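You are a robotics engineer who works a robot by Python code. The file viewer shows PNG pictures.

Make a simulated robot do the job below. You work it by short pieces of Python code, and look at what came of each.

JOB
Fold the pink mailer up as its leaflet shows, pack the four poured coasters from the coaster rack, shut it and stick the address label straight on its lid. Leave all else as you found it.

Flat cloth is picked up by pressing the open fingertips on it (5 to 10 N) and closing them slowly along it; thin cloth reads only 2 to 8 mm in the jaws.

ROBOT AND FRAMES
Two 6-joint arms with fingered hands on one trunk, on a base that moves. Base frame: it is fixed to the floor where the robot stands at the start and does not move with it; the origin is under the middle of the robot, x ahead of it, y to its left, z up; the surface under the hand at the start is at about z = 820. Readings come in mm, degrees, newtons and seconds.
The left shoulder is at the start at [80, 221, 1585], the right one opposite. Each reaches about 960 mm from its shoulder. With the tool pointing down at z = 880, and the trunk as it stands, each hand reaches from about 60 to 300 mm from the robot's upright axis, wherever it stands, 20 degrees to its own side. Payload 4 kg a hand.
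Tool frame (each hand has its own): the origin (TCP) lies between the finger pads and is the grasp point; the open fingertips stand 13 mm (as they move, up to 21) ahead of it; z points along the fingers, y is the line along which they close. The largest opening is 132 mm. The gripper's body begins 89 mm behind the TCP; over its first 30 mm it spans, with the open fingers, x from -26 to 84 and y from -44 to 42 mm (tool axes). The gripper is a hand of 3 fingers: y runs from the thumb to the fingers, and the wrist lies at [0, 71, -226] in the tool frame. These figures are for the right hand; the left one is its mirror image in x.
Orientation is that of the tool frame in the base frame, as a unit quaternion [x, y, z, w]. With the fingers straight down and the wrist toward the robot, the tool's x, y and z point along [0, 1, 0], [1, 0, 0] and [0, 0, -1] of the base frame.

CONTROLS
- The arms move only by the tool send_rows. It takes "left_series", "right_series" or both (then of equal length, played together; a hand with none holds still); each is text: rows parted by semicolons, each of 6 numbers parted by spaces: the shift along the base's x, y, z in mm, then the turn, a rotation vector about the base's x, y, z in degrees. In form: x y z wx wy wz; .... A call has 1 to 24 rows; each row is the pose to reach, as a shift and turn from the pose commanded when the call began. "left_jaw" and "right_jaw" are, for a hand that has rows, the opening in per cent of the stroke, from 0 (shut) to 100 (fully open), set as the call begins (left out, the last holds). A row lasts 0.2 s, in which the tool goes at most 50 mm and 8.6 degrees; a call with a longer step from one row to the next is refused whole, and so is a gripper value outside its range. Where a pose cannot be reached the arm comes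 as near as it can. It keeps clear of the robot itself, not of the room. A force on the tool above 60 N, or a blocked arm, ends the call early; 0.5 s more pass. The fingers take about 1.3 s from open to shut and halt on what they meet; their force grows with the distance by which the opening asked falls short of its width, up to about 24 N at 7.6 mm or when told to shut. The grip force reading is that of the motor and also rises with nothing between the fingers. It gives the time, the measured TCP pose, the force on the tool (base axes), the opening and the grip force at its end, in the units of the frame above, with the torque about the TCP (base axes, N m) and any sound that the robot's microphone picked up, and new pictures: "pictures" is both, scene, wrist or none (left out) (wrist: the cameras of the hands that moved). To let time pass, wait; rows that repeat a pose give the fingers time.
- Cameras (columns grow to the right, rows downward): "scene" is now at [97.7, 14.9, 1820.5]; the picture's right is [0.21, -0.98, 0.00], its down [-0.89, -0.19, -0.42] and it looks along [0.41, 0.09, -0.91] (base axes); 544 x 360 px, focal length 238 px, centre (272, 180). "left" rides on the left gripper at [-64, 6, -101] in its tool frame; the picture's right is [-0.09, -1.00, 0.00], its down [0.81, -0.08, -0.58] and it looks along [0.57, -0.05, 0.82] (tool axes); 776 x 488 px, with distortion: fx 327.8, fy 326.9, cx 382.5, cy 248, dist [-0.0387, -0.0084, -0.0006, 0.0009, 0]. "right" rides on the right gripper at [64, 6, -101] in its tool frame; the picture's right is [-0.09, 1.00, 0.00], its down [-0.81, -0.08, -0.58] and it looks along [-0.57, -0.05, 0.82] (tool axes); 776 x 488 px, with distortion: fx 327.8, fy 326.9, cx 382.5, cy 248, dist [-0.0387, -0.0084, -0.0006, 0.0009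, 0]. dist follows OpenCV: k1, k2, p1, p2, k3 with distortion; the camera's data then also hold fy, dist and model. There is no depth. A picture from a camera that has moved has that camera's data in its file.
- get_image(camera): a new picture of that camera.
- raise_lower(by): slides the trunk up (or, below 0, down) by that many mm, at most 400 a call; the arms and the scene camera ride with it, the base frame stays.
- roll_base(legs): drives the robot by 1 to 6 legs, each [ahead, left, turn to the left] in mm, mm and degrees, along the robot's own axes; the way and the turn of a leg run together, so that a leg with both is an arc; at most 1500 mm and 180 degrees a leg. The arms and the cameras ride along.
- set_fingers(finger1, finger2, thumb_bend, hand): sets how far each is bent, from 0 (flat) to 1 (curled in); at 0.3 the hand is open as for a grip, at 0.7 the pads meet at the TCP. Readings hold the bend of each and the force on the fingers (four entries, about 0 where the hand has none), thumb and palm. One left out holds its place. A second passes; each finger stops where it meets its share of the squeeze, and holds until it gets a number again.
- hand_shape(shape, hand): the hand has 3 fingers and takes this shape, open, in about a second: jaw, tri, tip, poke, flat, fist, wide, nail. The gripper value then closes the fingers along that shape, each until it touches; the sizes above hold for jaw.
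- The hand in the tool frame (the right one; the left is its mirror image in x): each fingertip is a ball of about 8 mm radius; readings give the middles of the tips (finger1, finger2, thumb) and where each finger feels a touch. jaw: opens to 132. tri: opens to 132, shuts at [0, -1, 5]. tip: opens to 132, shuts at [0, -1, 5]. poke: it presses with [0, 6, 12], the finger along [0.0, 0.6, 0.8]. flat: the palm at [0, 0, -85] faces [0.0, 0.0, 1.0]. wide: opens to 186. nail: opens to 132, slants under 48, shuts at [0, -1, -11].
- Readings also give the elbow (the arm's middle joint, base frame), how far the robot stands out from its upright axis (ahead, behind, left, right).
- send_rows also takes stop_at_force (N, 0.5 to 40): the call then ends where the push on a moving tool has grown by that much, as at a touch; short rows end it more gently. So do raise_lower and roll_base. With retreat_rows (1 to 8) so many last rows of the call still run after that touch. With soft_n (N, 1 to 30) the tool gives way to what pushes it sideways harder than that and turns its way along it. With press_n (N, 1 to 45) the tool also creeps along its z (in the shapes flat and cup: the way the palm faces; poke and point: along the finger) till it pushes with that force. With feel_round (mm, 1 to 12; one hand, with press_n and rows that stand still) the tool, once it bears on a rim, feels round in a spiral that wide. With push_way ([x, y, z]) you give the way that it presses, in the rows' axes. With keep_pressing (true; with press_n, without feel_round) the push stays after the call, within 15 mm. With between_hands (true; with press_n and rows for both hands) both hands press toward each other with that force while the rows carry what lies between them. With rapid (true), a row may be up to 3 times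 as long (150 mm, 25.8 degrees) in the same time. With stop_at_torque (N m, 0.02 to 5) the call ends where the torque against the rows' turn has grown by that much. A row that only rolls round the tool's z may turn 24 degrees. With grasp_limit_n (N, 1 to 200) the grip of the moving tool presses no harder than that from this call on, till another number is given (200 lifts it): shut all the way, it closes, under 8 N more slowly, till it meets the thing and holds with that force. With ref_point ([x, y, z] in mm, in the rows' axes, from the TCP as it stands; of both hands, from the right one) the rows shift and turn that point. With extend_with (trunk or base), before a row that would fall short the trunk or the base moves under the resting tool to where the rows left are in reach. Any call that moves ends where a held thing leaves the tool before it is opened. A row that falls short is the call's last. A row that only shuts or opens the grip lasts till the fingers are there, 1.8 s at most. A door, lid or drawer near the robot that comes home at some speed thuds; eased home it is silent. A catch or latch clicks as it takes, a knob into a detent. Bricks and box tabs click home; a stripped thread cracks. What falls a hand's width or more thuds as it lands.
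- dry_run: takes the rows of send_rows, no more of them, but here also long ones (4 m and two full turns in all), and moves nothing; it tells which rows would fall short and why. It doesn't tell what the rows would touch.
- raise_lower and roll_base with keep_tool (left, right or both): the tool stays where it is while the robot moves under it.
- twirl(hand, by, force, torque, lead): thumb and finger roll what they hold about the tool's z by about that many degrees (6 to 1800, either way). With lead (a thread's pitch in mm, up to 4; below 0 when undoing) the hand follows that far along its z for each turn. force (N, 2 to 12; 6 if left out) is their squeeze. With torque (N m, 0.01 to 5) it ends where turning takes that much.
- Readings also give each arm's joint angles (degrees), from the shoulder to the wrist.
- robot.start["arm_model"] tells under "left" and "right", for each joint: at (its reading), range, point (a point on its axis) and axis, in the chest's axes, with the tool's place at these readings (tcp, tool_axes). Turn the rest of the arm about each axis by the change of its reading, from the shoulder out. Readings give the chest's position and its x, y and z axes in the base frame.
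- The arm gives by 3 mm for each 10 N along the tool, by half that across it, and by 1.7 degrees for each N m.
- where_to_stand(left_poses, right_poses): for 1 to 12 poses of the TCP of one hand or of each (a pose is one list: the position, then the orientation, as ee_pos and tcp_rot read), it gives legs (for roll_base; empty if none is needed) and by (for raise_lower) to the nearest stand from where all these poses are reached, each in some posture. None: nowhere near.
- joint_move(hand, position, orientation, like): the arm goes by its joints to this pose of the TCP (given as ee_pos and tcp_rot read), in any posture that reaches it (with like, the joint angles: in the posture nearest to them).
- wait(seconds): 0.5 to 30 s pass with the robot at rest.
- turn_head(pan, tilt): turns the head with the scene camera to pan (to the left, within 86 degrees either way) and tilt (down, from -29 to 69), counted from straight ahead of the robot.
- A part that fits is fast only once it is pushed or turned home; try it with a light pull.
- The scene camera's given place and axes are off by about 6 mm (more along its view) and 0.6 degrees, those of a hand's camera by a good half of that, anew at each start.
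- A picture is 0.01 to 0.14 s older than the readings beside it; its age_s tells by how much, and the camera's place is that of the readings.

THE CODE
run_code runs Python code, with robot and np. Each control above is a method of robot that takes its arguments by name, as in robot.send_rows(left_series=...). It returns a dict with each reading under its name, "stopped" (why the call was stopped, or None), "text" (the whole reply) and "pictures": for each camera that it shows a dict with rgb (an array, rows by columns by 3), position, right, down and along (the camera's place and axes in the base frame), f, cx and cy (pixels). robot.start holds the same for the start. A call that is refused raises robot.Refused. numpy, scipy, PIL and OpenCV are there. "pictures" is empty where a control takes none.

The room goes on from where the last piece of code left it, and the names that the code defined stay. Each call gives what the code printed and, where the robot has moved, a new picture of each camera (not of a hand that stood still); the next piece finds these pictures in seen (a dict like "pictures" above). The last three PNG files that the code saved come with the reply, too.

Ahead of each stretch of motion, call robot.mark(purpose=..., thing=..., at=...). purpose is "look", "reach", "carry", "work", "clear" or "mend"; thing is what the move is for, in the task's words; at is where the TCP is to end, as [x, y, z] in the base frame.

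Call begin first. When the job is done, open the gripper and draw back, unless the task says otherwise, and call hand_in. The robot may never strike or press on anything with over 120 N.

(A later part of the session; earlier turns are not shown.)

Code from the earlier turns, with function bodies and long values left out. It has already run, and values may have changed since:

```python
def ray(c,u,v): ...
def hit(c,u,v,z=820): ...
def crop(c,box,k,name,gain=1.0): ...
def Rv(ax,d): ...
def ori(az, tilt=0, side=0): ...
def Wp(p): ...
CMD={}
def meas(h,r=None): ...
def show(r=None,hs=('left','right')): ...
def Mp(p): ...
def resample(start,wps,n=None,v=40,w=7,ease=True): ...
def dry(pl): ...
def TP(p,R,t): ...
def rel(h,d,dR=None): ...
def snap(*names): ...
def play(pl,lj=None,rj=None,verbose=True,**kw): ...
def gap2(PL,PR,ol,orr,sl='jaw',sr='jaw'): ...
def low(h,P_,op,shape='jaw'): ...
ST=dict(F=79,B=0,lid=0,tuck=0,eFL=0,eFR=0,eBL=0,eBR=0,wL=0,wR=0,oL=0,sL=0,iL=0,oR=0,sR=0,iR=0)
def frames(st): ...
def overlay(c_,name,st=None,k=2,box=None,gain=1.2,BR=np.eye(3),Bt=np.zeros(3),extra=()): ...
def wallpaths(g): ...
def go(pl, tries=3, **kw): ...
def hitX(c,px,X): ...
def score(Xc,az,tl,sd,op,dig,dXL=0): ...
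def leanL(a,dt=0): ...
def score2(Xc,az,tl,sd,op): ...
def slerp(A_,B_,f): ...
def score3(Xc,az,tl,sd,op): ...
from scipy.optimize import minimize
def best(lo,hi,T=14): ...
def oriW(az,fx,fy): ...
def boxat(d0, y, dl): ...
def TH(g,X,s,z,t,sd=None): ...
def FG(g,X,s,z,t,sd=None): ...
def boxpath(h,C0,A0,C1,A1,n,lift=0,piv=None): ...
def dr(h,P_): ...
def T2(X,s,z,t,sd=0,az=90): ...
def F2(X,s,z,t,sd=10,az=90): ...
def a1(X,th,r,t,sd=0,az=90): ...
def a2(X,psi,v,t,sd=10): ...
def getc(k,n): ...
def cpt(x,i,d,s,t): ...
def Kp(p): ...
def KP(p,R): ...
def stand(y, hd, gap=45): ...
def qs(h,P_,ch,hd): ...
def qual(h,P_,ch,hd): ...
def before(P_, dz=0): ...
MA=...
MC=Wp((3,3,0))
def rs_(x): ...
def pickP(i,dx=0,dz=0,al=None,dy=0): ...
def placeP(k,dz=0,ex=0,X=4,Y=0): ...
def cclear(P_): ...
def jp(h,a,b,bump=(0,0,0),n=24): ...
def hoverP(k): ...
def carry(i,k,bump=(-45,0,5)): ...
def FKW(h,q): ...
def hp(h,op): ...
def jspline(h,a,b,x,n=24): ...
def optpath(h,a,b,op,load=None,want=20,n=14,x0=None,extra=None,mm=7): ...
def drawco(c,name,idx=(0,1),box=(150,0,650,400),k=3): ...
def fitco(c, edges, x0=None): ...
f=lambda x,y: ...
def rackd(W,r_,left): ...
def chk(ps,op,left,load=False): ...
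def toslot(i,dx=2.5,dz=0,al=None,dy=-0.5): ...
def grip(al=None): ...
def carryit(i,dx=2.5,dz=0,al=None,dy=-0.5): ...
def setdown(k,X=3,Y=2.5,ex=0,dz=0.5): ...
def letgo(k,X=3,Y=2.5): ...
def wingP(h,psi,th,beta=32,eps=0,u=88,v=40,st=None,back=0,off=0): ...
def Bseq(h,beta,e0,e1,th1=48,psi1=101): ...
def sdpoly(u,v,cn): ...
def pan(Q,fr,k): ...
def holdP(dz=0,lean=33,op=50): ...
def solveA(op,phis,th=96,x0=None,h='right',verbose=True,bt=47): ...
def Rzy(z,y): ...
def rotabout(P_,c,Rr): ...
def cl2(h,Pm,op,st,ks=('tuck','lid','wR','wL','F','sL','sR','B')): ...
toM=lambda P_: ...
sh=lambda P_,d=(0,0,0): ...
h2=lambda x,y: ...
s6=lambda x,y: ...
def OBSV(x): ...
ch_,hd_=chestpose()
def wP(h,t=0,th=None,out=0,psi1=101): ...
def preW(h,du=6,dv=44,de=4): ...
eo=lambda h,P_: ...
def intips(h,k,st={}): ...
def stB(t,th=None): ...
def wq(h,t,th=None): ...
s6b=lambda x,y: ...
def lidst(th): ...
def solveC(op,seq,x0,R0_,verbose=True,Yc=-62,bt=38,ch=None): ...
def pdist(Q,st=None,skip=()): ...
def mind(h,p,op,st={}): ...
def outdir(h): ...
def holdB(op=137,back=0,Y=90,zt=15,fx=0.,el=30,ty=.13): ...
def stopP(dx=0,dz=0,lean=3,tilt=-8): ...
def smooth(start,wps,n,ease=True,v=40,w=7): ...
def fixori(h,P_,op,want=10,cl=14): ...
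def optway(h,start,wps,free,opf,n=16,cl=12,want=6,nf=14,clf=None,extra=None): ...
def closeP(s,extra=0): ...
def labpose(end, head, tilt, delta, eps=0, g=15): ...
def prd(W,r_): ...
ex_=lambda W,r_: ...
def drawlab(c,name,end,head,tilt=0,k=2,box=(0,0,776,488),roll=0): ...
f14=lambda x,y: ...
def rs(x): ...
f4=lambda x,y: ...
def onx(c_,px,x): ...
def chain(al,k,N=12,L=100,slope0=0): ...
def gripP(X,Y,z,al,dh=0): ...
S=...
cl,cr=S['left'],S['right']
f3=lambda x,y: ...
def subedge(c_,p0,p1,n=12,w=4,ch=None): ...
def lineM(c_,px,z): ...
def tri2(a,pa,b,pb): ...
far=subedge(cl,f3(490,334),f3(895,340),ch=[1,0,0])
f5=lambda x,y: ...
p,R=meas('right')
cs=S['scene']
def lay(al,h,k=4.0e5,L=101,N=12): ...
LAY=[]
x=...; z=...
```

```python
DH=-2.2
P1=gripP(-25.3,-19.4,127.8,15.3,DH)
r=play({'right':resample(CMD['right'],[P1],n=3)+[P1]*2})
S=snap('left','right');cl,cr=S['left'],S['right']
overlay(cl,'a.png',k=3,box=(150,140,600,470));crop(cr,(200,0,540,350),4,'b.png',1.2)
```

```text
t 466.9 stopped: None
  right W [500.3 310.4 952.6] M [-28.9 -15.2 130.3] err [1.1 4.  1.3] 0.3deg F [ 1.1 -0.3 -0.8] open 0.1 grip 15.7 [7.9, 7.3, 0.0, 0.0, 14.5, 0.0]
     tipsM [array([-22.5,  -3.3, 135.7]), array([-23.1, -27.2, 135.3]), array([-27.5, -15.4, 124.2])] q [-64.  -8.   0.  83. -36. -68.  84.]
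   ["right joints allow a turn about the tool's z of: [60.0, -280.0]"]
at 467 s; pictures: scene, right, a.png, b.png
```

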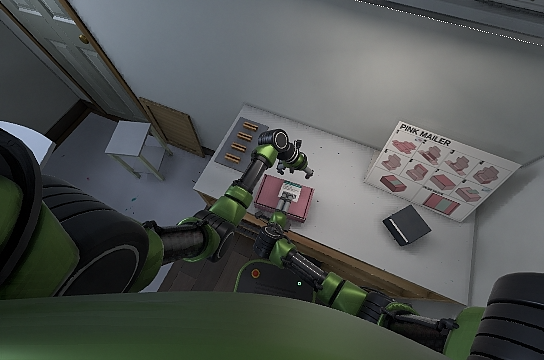

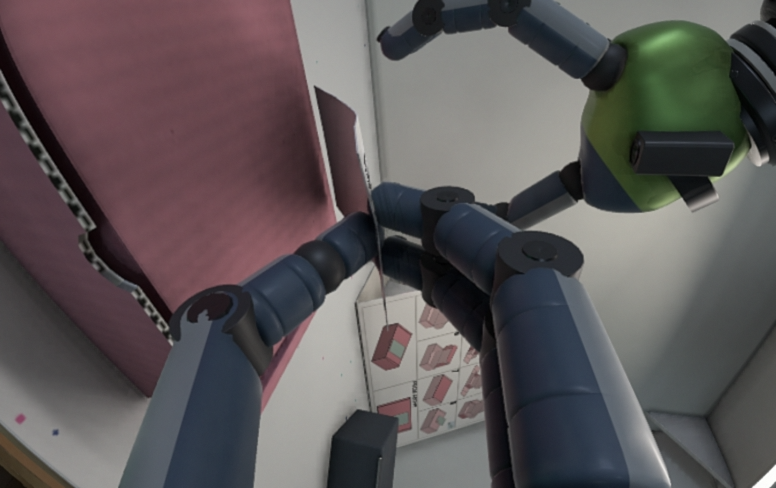

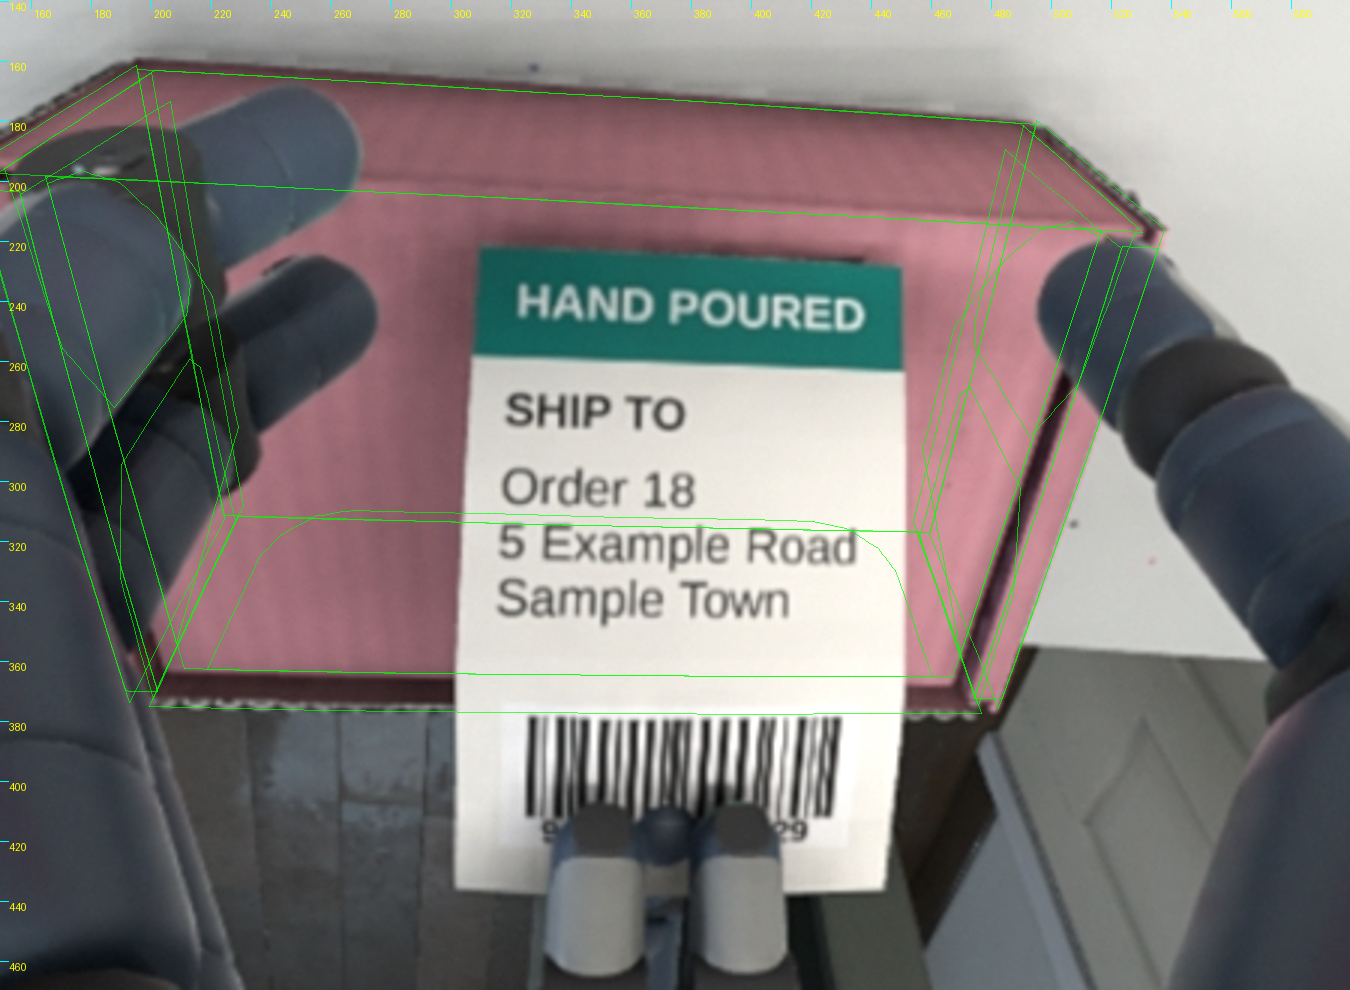

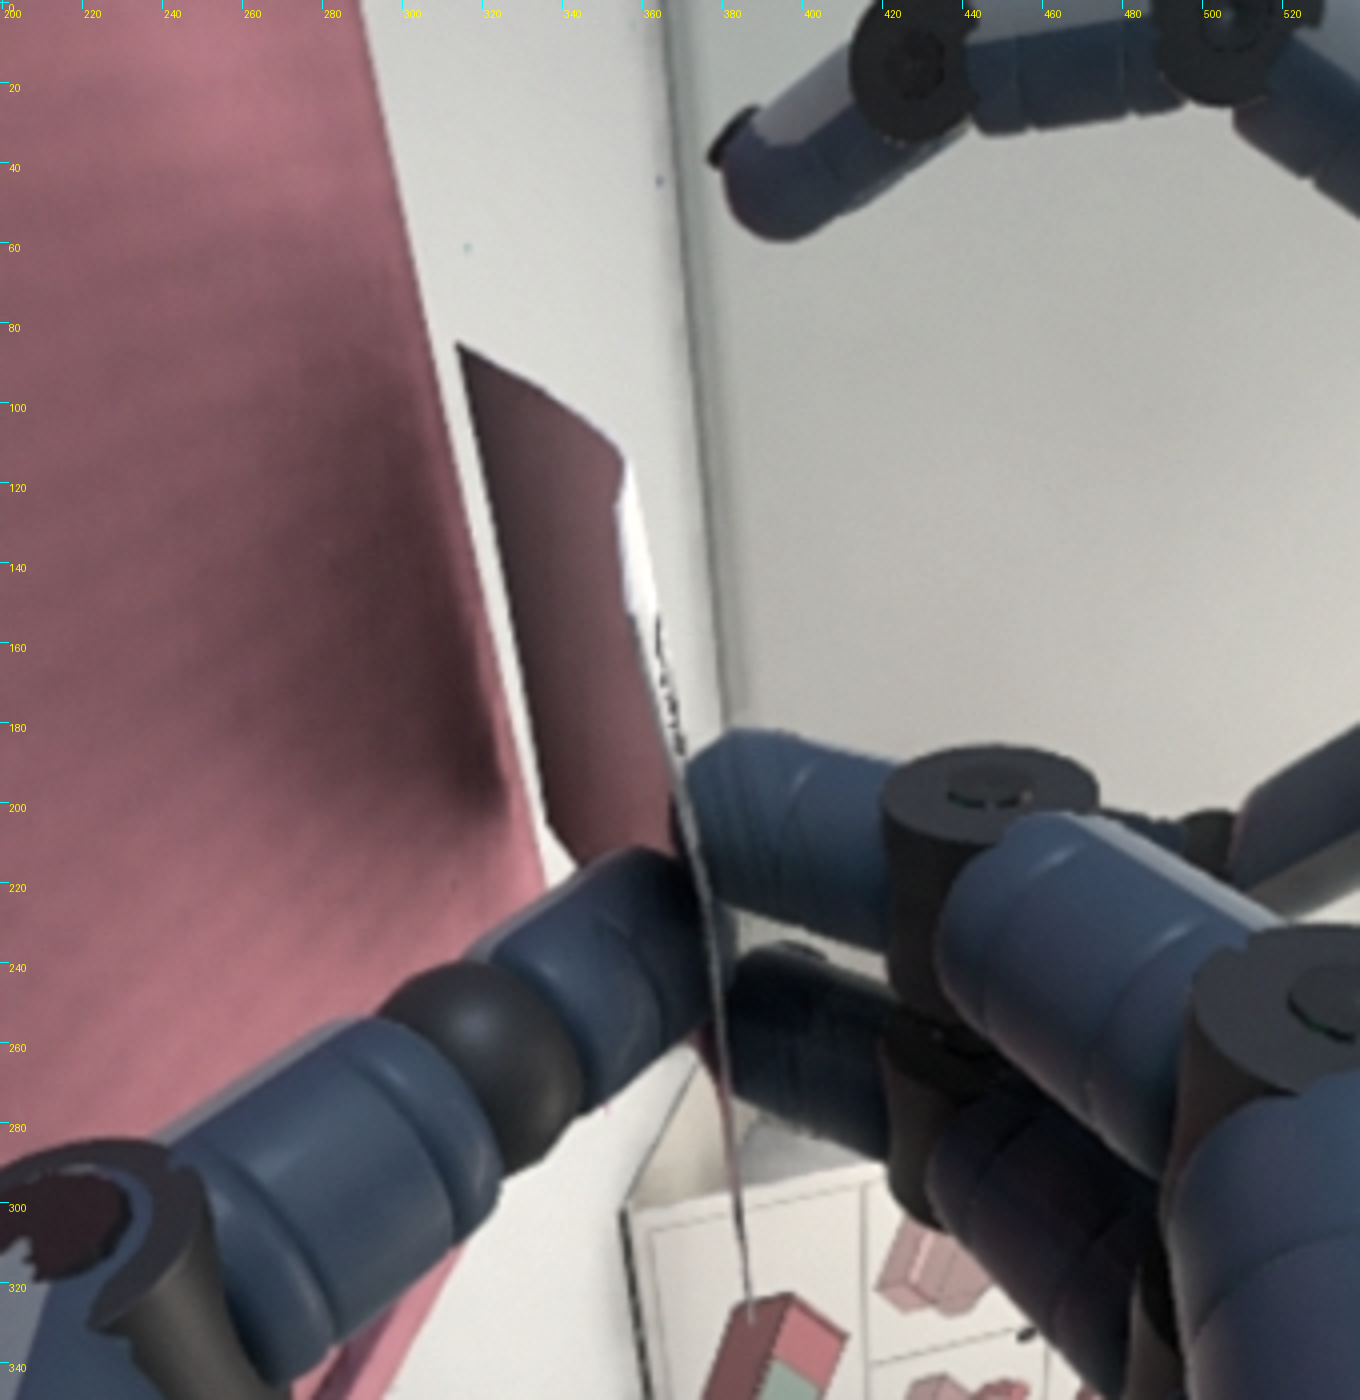

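```python
f3=lambda x,y:np.array([150+x/3-.5,140+y/3-.5])
far=subedge(cl,f3(495,247),f3(885,266),ch=[1,0,0],w=3)
print(lineM(cl,far,75),[Mp(hit(cl,*q,z=MC[2]+75)) for q in (f3(479,246),f3(901,267))],[Mp(hit(cl,*q,z=MC[2]+134)) for q in (f3(456,888),f3(885,889))])
print('back',lineM(cl,subedge(cl,f3(200,62),f3(1000,117)),0))
print(tri2(cl,f3(479,246),cr,f4(456,342)),tri2(cl,f3(901,267),cr,f4(548,824)))
```

```text
(array([ 60.8, -17.5]), np.float64(0.5560376843701391), np.float64(0.48)) [array([60.8, 20.3, 75. ]), array([ 60.6, -56.5,  75. ])] [array([-36.2,  19.9, 134. ]), array([-38.4, -57.8, 134. ])]
back (array([69.1, -0.5]), np.float64(-0.5739650961294132), np.float64(0.09))
(array([60.3, 20.4, 73.9]), array([60.3, 20.5, 73.9])) (array([ 59.7, -57.2,  73. ]), array([ 59.9, -56.5,  72.6]))
at 467 s; pictures: none, as the robot has not moved
```

```python
DH=-2.45
seq=[(15.7,123.5,-25.6),(17,120,-26.8),(19,115.5,-29.3),(21.5,110.5,-31.9),(24,105.8,-33.8),(26.5,101.5,-35.2),(28.5,98.3,-35.9),(29,97.5,-36.1)]
Rp_=[gripP(X_,-19.8+(-25.3-X_)*.04,gz,al,DH) for al,gz,X_ in seq]
OPL=32
XL,_,_=hp('left',OPL)
def pressP(X,dz=0,Y=-19.5):
    R=Rv([0,1,0],-2)@ori(90,0,0);t=np.degrees(np.arctan2(1.2,OPL+17))
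    for s in (1,-1):
        R_=Rv([0,1,0],-2)@ori(90,s*t,0)
        if abs((R_@((XL[0]+XL[14])/2-XL[28]))[2])<.4:R=R_
    return TP([X,Y,69.8-(67.5-X)*np.sin(np.radians(2))+8+dz],R,((XL[0]+XL[14])/2+XL[28])/2)
print([Mp(pressP(44)[0]+pressP(44)[1]@XL[i]) for i in (0,14,28)],[int(qual('left',pressP(x),ch_,hd_)) for x in (44,0,-44)],gap2(pressP(44),Rp_[-1],OPL,0))
Lp_=resample(CMD['left'],[pressP(52,30),pressP(45,17)],n=8)
robot.mark(purpose='carry',thing='address label',at=Rp_[-1][0].tolist())
r=play({'left':Lp_+[Lp_[-1]],'right':Rp_+[Rp_[-1]]},lj=17,pictures='both')
S=snap('left','right');cl,cr=S['left'],S['right']
overlay(cl,'a.png',k=2);crop(cr,(200,0,540,350),4,'b.png',1.2)
```

```text
[array([56. ,  5. , 77.5]), array([32. ,  5. , 76.7]), array([ 44. , -44. ,  76.9])] [19, 19, 24] (37, 'arm', 'wrist')
t 468.9 stopped: None
  left W [573.  299.8 922.4] M [ 44.5 -17.9 100.1] err [-0.2  1.2  1.6] 0.2deg F [0.2 0.2 0.3] open 30.4 grip 0.0 [0.0, 0.0, 0.0, 0.0, 0.1, 0.0]
     tipsM [array([56.8,  5.4, 96.6]), array([33.8,  5.5, 94.3]), array([ 44.9, -43.6,  96.3])] q [-19.   8.   0.  78.  38. -77.  96.]
  right W [489.  310.8 923.8] M [-40.2 -16.  101.5] err [0.2 3.2 1.8] 0.3deg F [-0.3  0.4 -0.4] open 0.1 grip 15.8 [7.8, 7.3, 0.0, 0.0, 14.5, 0.0]
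     tipsM [array([-32.5,  -4.2, 105.3]), array([-33.5, -28.1, 104.8]), array([-40.2, -16.2,  95.2])] q [-60.  -7.   0.  85. -21. -71.  74.]
   ["left joints allow a turn about the tool's z of: [90.0, -60.0]", "right joints allow a turn about the tool's z of: [70.0, -270.0]"]
at 469 s; pictures: scene, right, left, a.png, b.png
```

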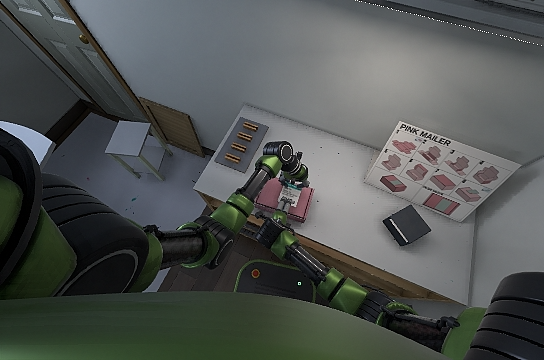

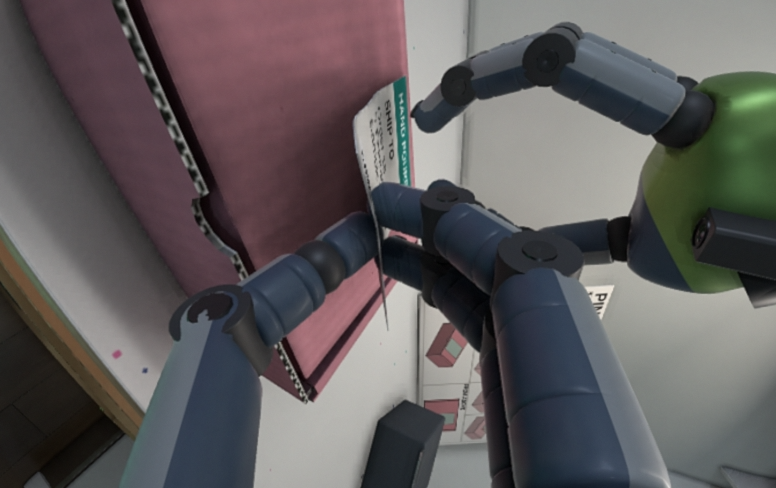

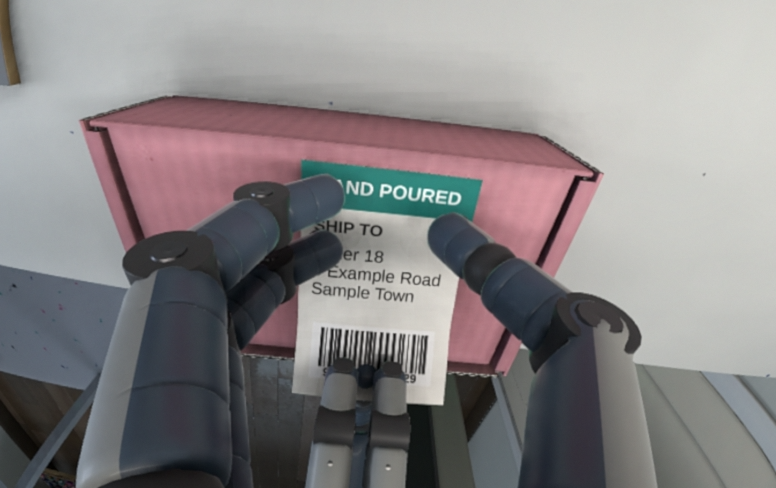

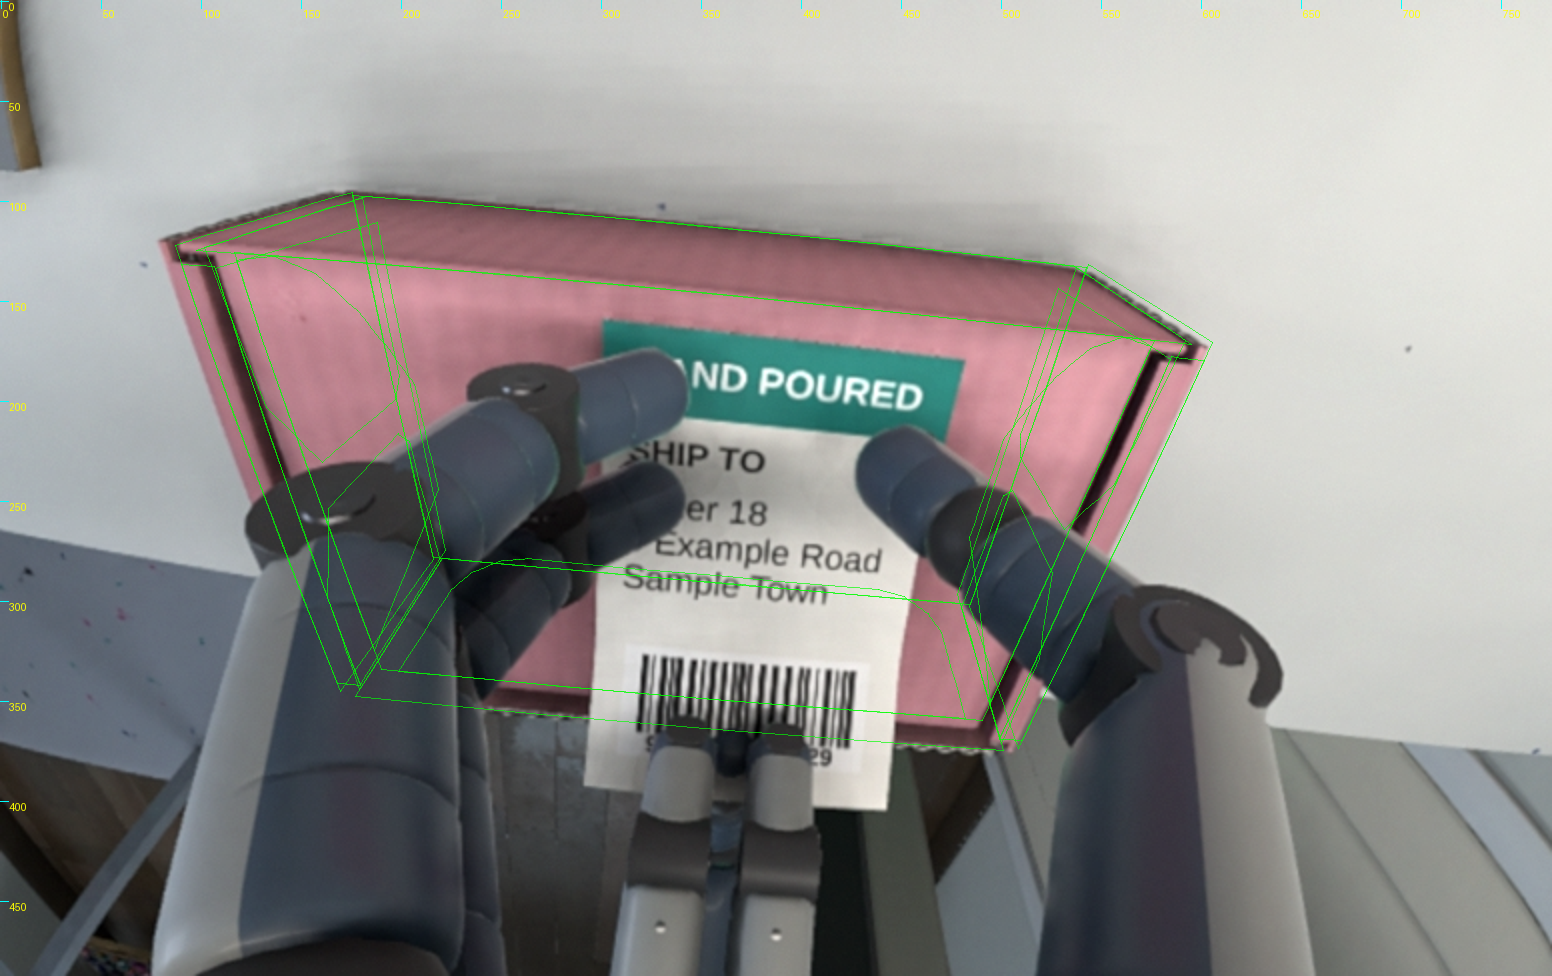

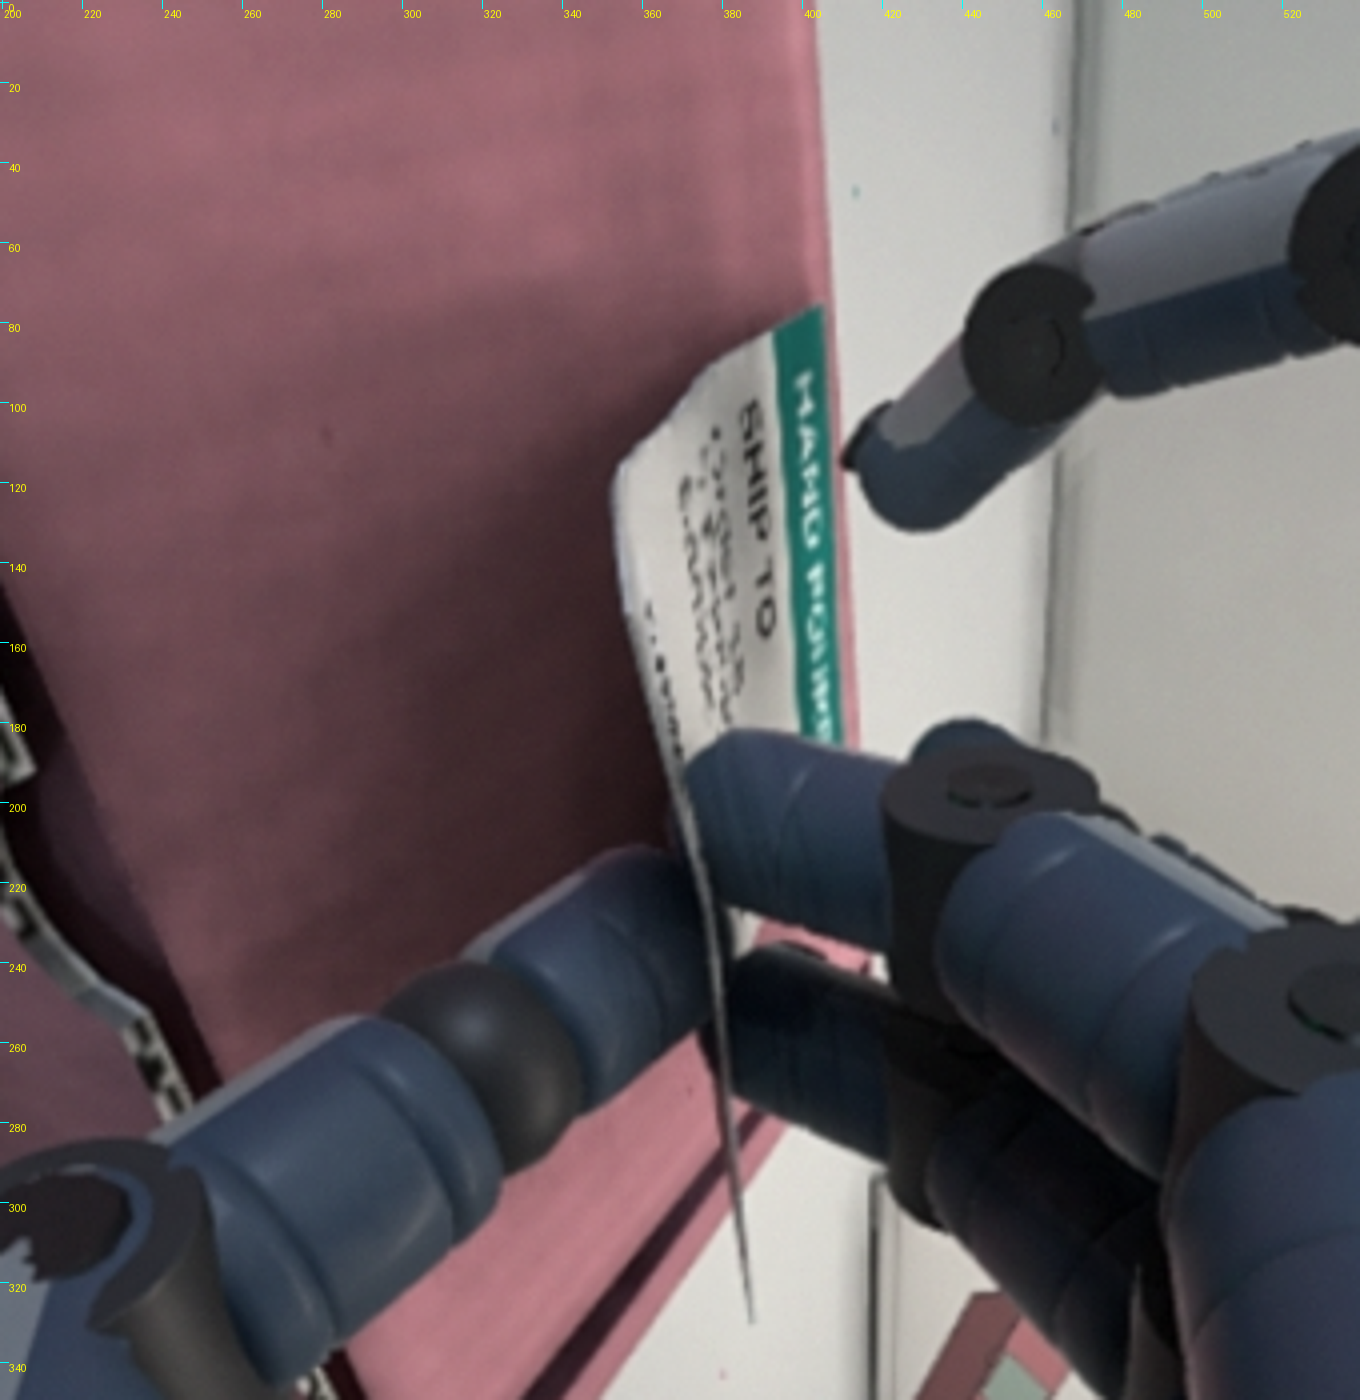

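```python
far=subedge(cl,h2(620,321),h2(950,358),ch=[1,0,0],w=3)
print(lineM(cl,far,69.8),[Mp(hit(cl,*q,z=MC[2]+69.8)) for q in (h2(604,320),h2(964,360),h2(215,255),h2(1150,348))],'back',lineM(cl,subedge(cl,h2(380,195),h2(1050,264)),0))
robot.mark(purpose='work',thing='address label',at=pressP(42)[0].tolist())
r=play({'left':resample(CMD['left'],[pressP(42,1,Y=-20.5)],n=3)},stop_at_force=5)
r=play({'left':[CMD['left']]*5},press_n=9,push_way=[0,0,-1],keep_pressing=True,pictures='both');show(r,('right',))
```

```text
(array([ 59.8, -19.2]), np.float64(-0.8837301433827065), np.float64(0.08)) [array([60.2, 18.8, 69.8]), array([ 59.1, -57.3,  69.8]), array([67.1, 99.8, 69.8]), array([ 66. , -95.7,  69.8])] back (array([67.8,  1.8]), np.float64(-0.48490544127378143), np.float64(0.05))
t 470.3 stopped: None
  left W [571.1 299.  905.2] M [ 42.7 -18.9  82.9] err [1.  1.1 0.5] 0.3deg F [-0.3  0.5  2.2] open 30.5 grip 0.1 [0.0, 0.0, 0.1, 0.0, 2.9, 0.1]
     tipsM [array([55. ,  4.3, 79.3]), array([32. ,  4.5, 77.1]), array([ 43. , -42.4,  78. ])] q [-19.   8.   0.  75.  39. -75.  94.]
   ["left joints allow a turn about the tool's z of: [190.0, -60.0]"]
t 471.5 stopped: None
  left W [571.1 298.5 904.8] M [ 42.7 -19.4  82.5] err [1.  0.6 2.5] 0.4deg F [-0.9  0.6  8.5] open 31.2 grip 0.1 [0.3, 2.3, 0.0, 0.0, 6.9, 0.1]
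     tipsM [array([55.1,  4.7, 77.9]), array([31.2,  4.5, 77.4]), array([ 43.1, -42.9,  77.7])] q [-19.   8.   0.  74.  39. -75.  94.]
   ["left joints allow a turn about the tool's z of: [190.0, -60.0]"]
t 471.5 stopped: None
  right W [488.9 310.6 923.7] M [-40.3 -16.2 101.4] err [0.1 3.  1.7] 0.3deg F [ 0.2 -0.6  0.2] open 0.1 grip 15.8 [7.1, 7.2, 0.0, 0.0, 14.3, 0.0]
     tipsM [array([-33.3,  -4.7, 105. ]), array([-33.5, -28.3, 104.7]), array([-40.3, -16.4,  95.1])] q [-60.  -7.   0.  85. -21. -71.  74.]
   ["left joints allow a turn about the tool's z of: [190.0, -60.0]"]
at 472 s; pictures: scene, left
```

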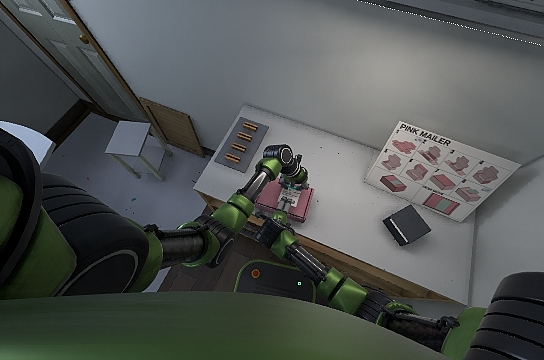

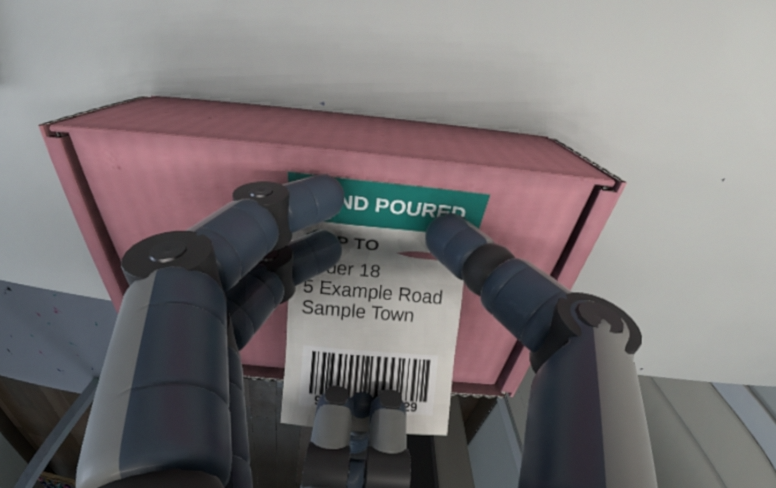

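```python
XR,_,_=hp('right',11)
def frontP(dx=0,z=52,al=33):
    R=Rv([0,1,0],al)@np.array([[0,0,1.],[1,0,0],[0,1,0]]);return TP([-71.5-8+dx,-23,z],R,(XR[0]+XR[14])/2)
c0=CMD['right']
wps=[rel('right',(-12,0,-.5)),rel('right',(-34,0,-3)),frontP(-14,80),frontP(-9,58),frontP(-1)]
path=smooth(c0,wps,11)
print([mind('right',p,11) for p in path],[int(qual('right',p,ch_,hd_)) for p in path],low('right',path[-1],11,'wide'),gap2(pressP(-44),path[-1],OPL,11))
d=dry({'right':path})
if 'every row is in reach' in d['text']:
    robot.mark(purpose='clear',thing='address label',at=path[-1][0].tolist())
    r=play({'right':[c0]*2+path[:5]},rj=6,pictures='both');show(r,('left',))
    S=snap('left');crop(S['left'],(200,140,600,460),3,'a.png',1.2)
```

```text
[(3.5, 'F', 't_mid'), (4.7, 'F', 't_dist'), (5.4, 'F', 't_dist'), (6.3, 'F', 't_dist'), (12.7, 'F', 't_dist'), (19.7, 'F', 'f_dist'), (16.9, 'F', 'f_dist'), (14.1, 'F', 'f_dist'), (11.3, 'F', 'f_dist'), (6.3, 'F', 'f_dist'), (1.2, 'F', 'f_dist')] [40, 41, 43, 42, 40, 39, 39, 39, 40, 41, 42] (np.float64(14.1), 't_mid') (17, 'f_dist', 'f_dist')
every row is in reach
right fingertips at the last pose, as now bent (base frame): [[446.0, 323.0, 869.0], [444.0, 299.0, 868.0], [437.0, 312.0, 859.0]]
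t 474.2 stopped: None
  right W [442.  313.7 915.2] M [-87.3 -18.1  92.9] err [0.2 2.1 1.2] 0.5deg F [-0.6 -0.2 -0.2] open 11.2 grip 0.0 [0.0, 0.1, 0.0, 0.0, 0.0, 0.0]
     tipsM [array([-76.3,  -7.1, 102. ]), array([-76.4, -30.3, 102.3]), array([-90.6, -17.5,  77.7])] q [-67. -10.   0.  87. -20. -73.  80.]
   ["right joints allow a turn about the tool's z of: [70.0, -280.0]"]
t 474.2 stopped: None
  left W [571.6 299.1 905.3] M [ 43.2 -18.8  83. ] err [1.5 1.2 3. ] 0.5deg F [-0.8  1.6  8.6] open 32.0 grip 0.0 [0.1, 0.0, 0.0, 0.1, 8.9, 0.0]
     tipsM [array([55.6,  5.3, 78.3]), array([31.7,  5.1, 77.9]), array([ 42.8, -44.4,  79. ])] q [-19.   8.   0.  74.  39. -75.  94.]
   ["right joints allow a turn about the tool's z of: [70.0, -280.0]"]
at 474 s; pictures: scene, right, a.png
```

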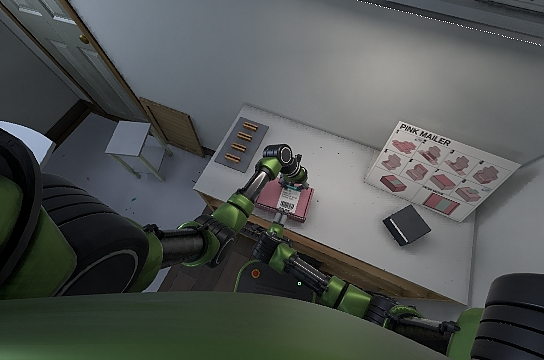

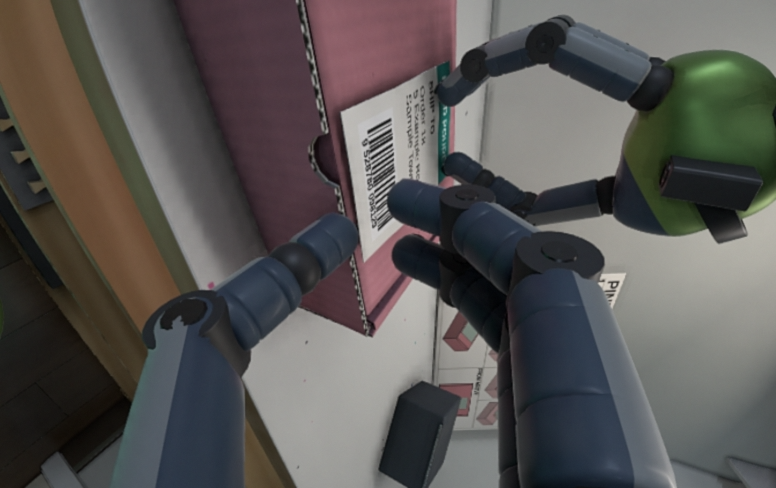

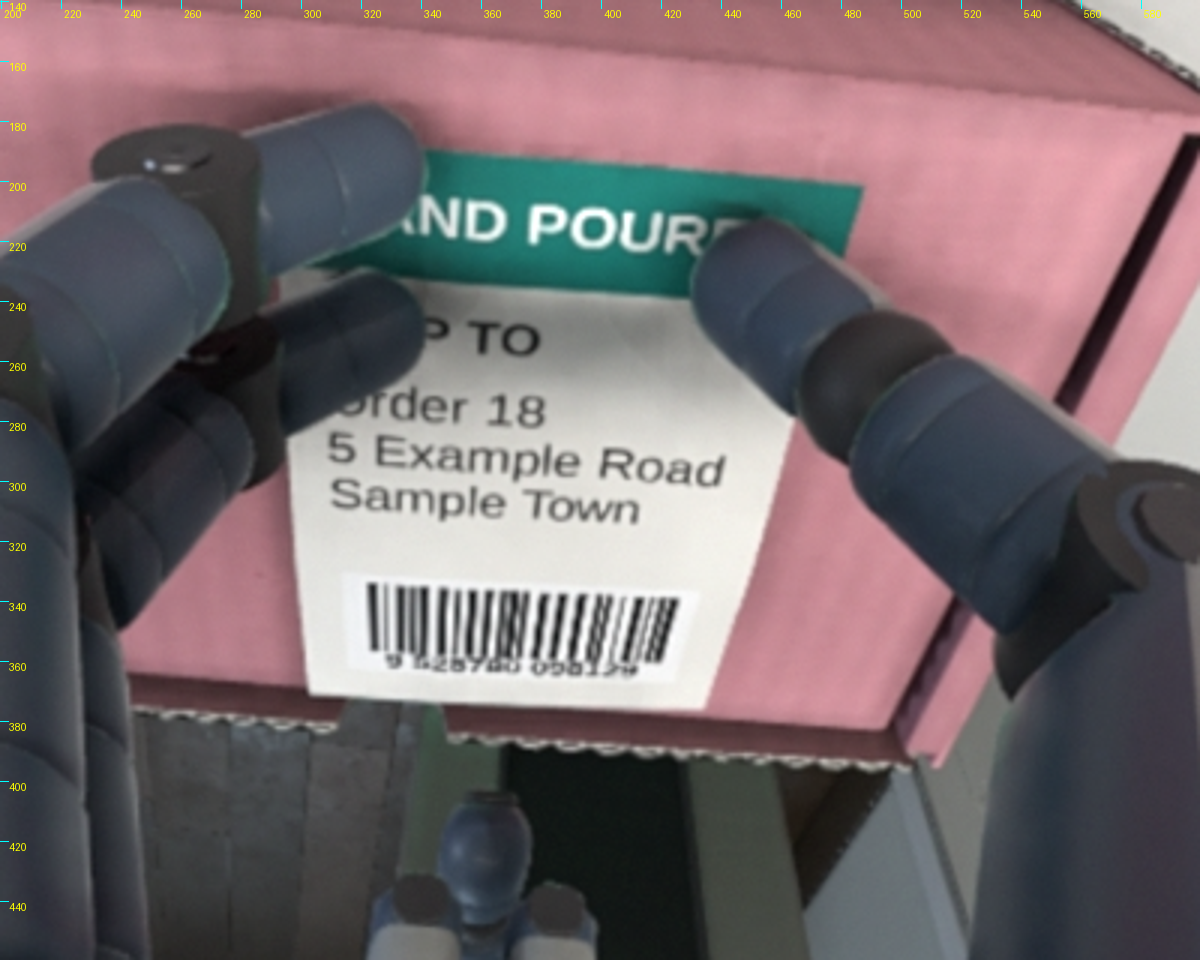

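```python
S=snap('left','right','scene');cl,cr=S['left'],S['right']
overlay(cl,'a.png',k=2);crop(cr,(290,20,500,350),4,'b.png',1.3);overlay(S['scene'],'s.png',k=12,box=(245,160,330,235))
g3=lambda x,y:np.array([200+x/3-.5,140+y/3-.5])
far=subedge(cl,g3(450,151),g3(845,185),ch=[1,0,0],w=3)
print(lineM(cl,far,69.8),Mp(hit(cl,*g3(863,186),z=MC[2]+69.8)))
```

```text
(array([ 54.2, -30.6]), np.float64(0.743601384923295), np.float64(0.11)) [ 54.3 -58.5  69.8]
at 474 s; pictures: a.png, b.png, s.png
```

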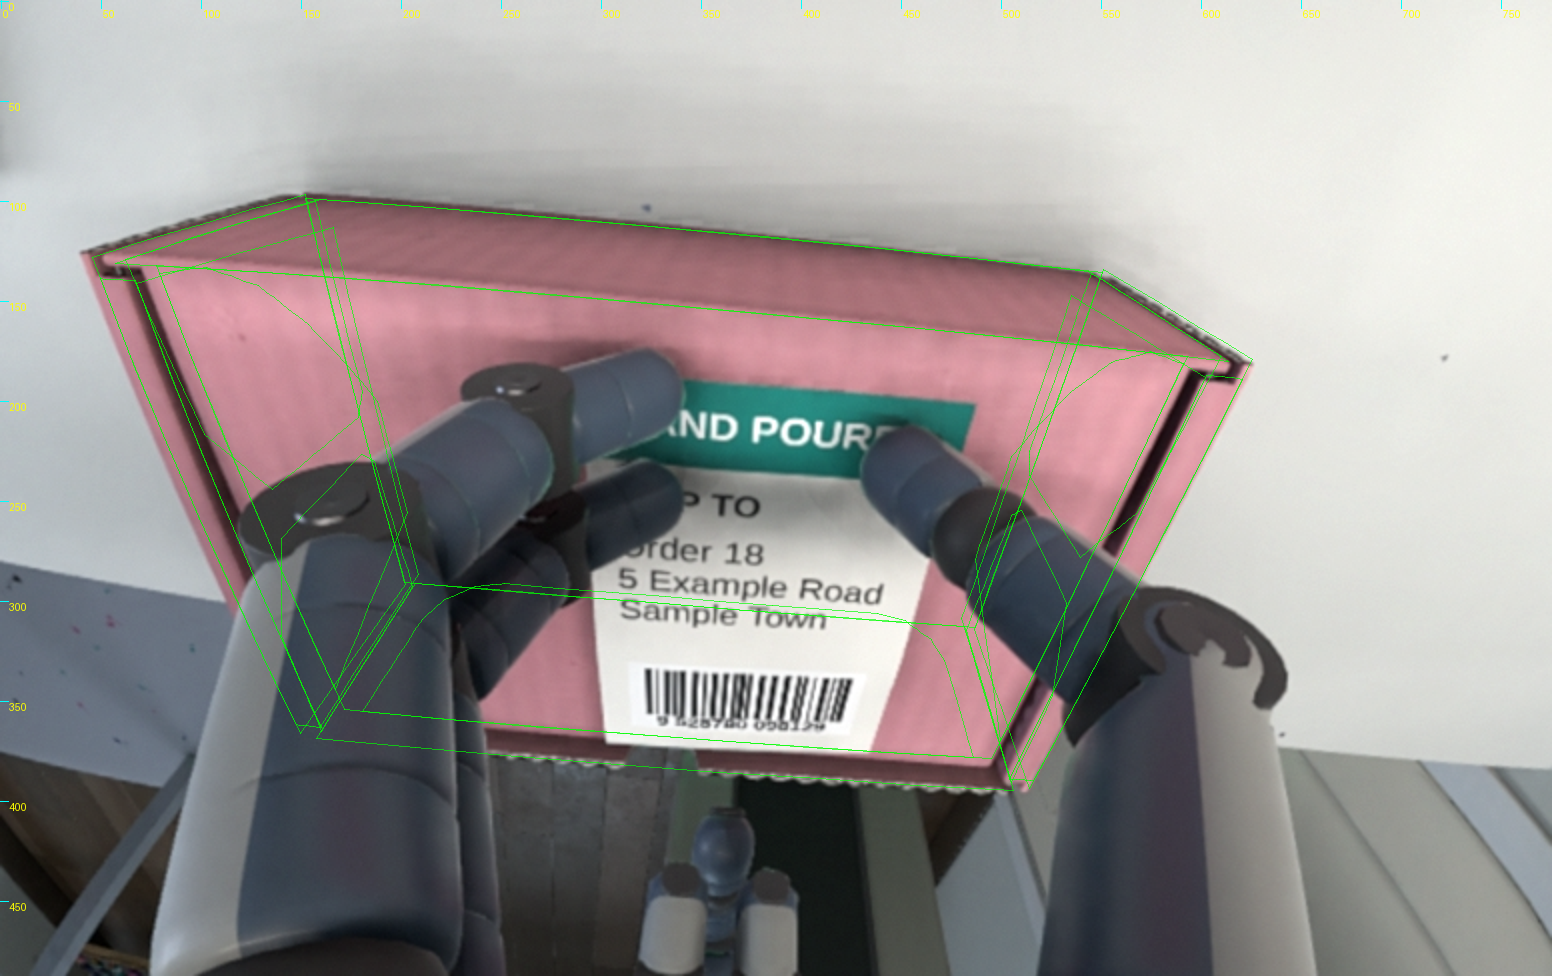

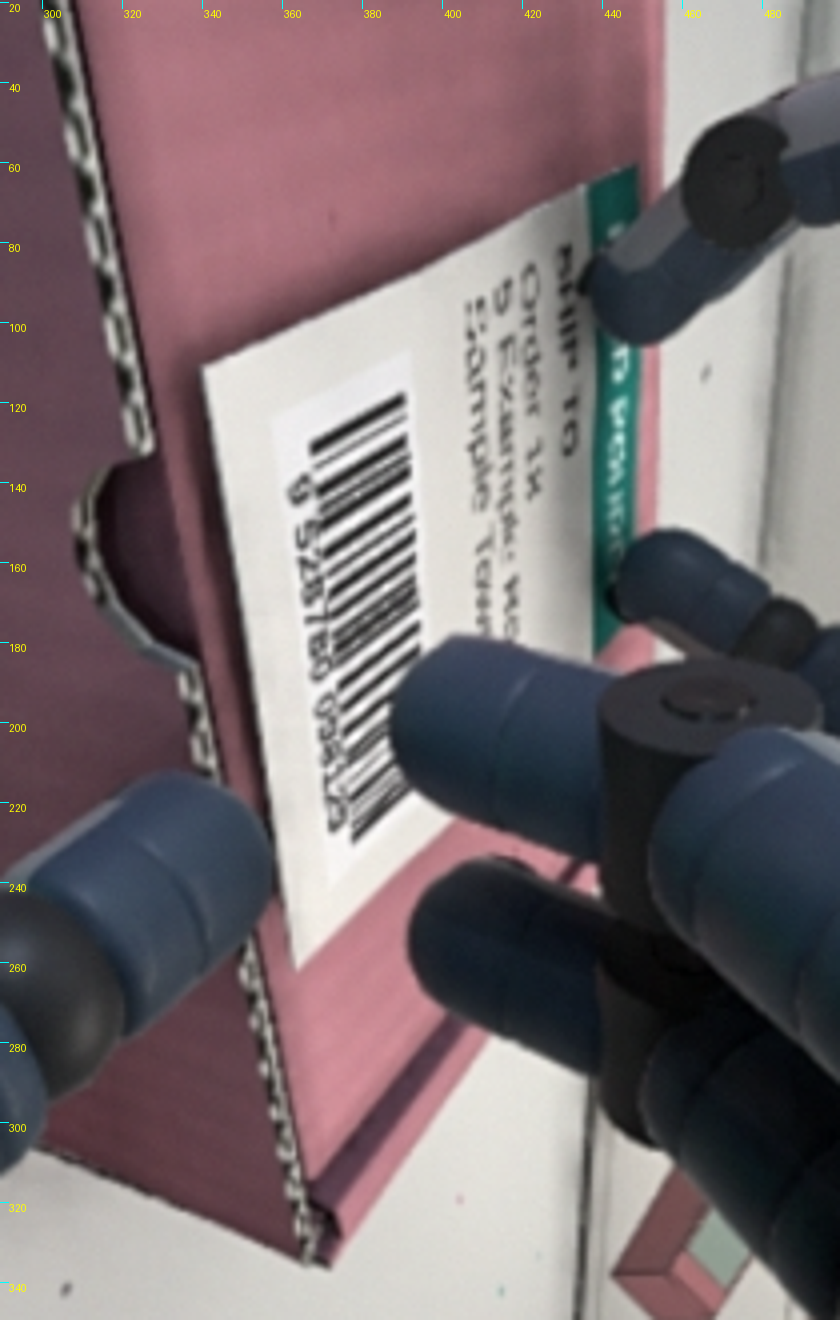

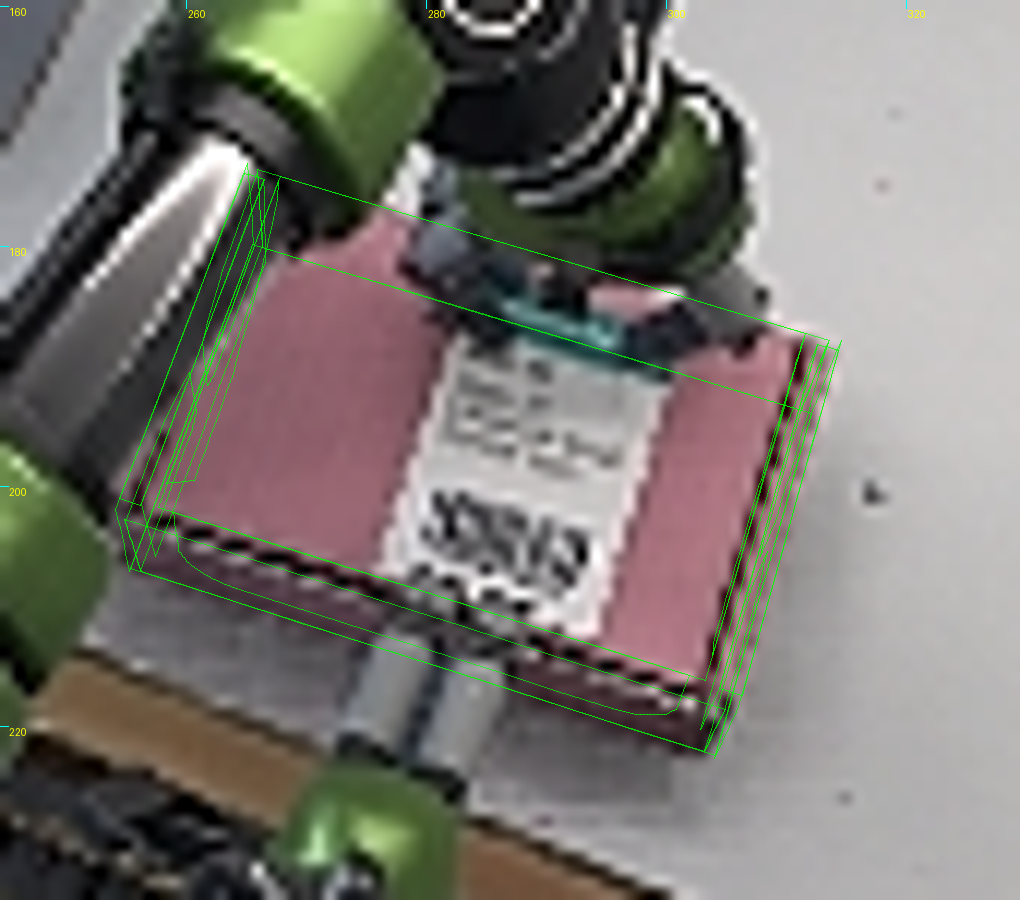

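```python
k4=lambda x,y:np.array([290+x/4-.5,20+y/4-.5])
print(tri2(cl,g3(309,695),cr,k4(202,367)),tri2(cl,g3(705,709),cr,k4(297,971)))
print('lid front right',tri2(cl,h2(992,761),cr,k4(309,1203)))
print('lid front',lineM(cl,subedge(cl,h2(490,730),h2(590,735),w=2.5),65.5),lineM(cl,subedge(cl,h2(890,753),h2(980,759),w=2.5),65.5))
print('back',lineM(cl,subedge(cl,h2(330,197),h2(1080,270)),0))
print('left edge',[Mp(hit(cr,*k4(*q),z=MC[2]+69)) for q in ((637,163),(586,182),(480,238))])
crop(cr,(310,40,470,200),8,'b.png',1.3)
```

```text
(array([-62.1,  18.1,  67.7]), array([-61.5,  20.2,  67.5])) (array([-60.6, -59.1,  65.5]), array([-60.2, -57.8,  64.4]))
lid front right (array([-65.7, -98.5,  62.3]), array([-66. , -99.2,  63.1]))
lid front (array([-62.6,  37.8]), np.float64(-0.3655207504905036), np.float64(0.11)) (array([-62.7, -79.2]), np.float64(-0.7162241476135165), np.float64(0.03))
back (array([68. ,  0.2]), np.float64(-0.4829435098368009), np.float64(0.1))
left edge [array([51.9, 19.8, 69. ]), array([31.3, 20.6, 69. ]), array([-3.5, 20. , 69. ])]
at 474 s; pictures: b.png
```

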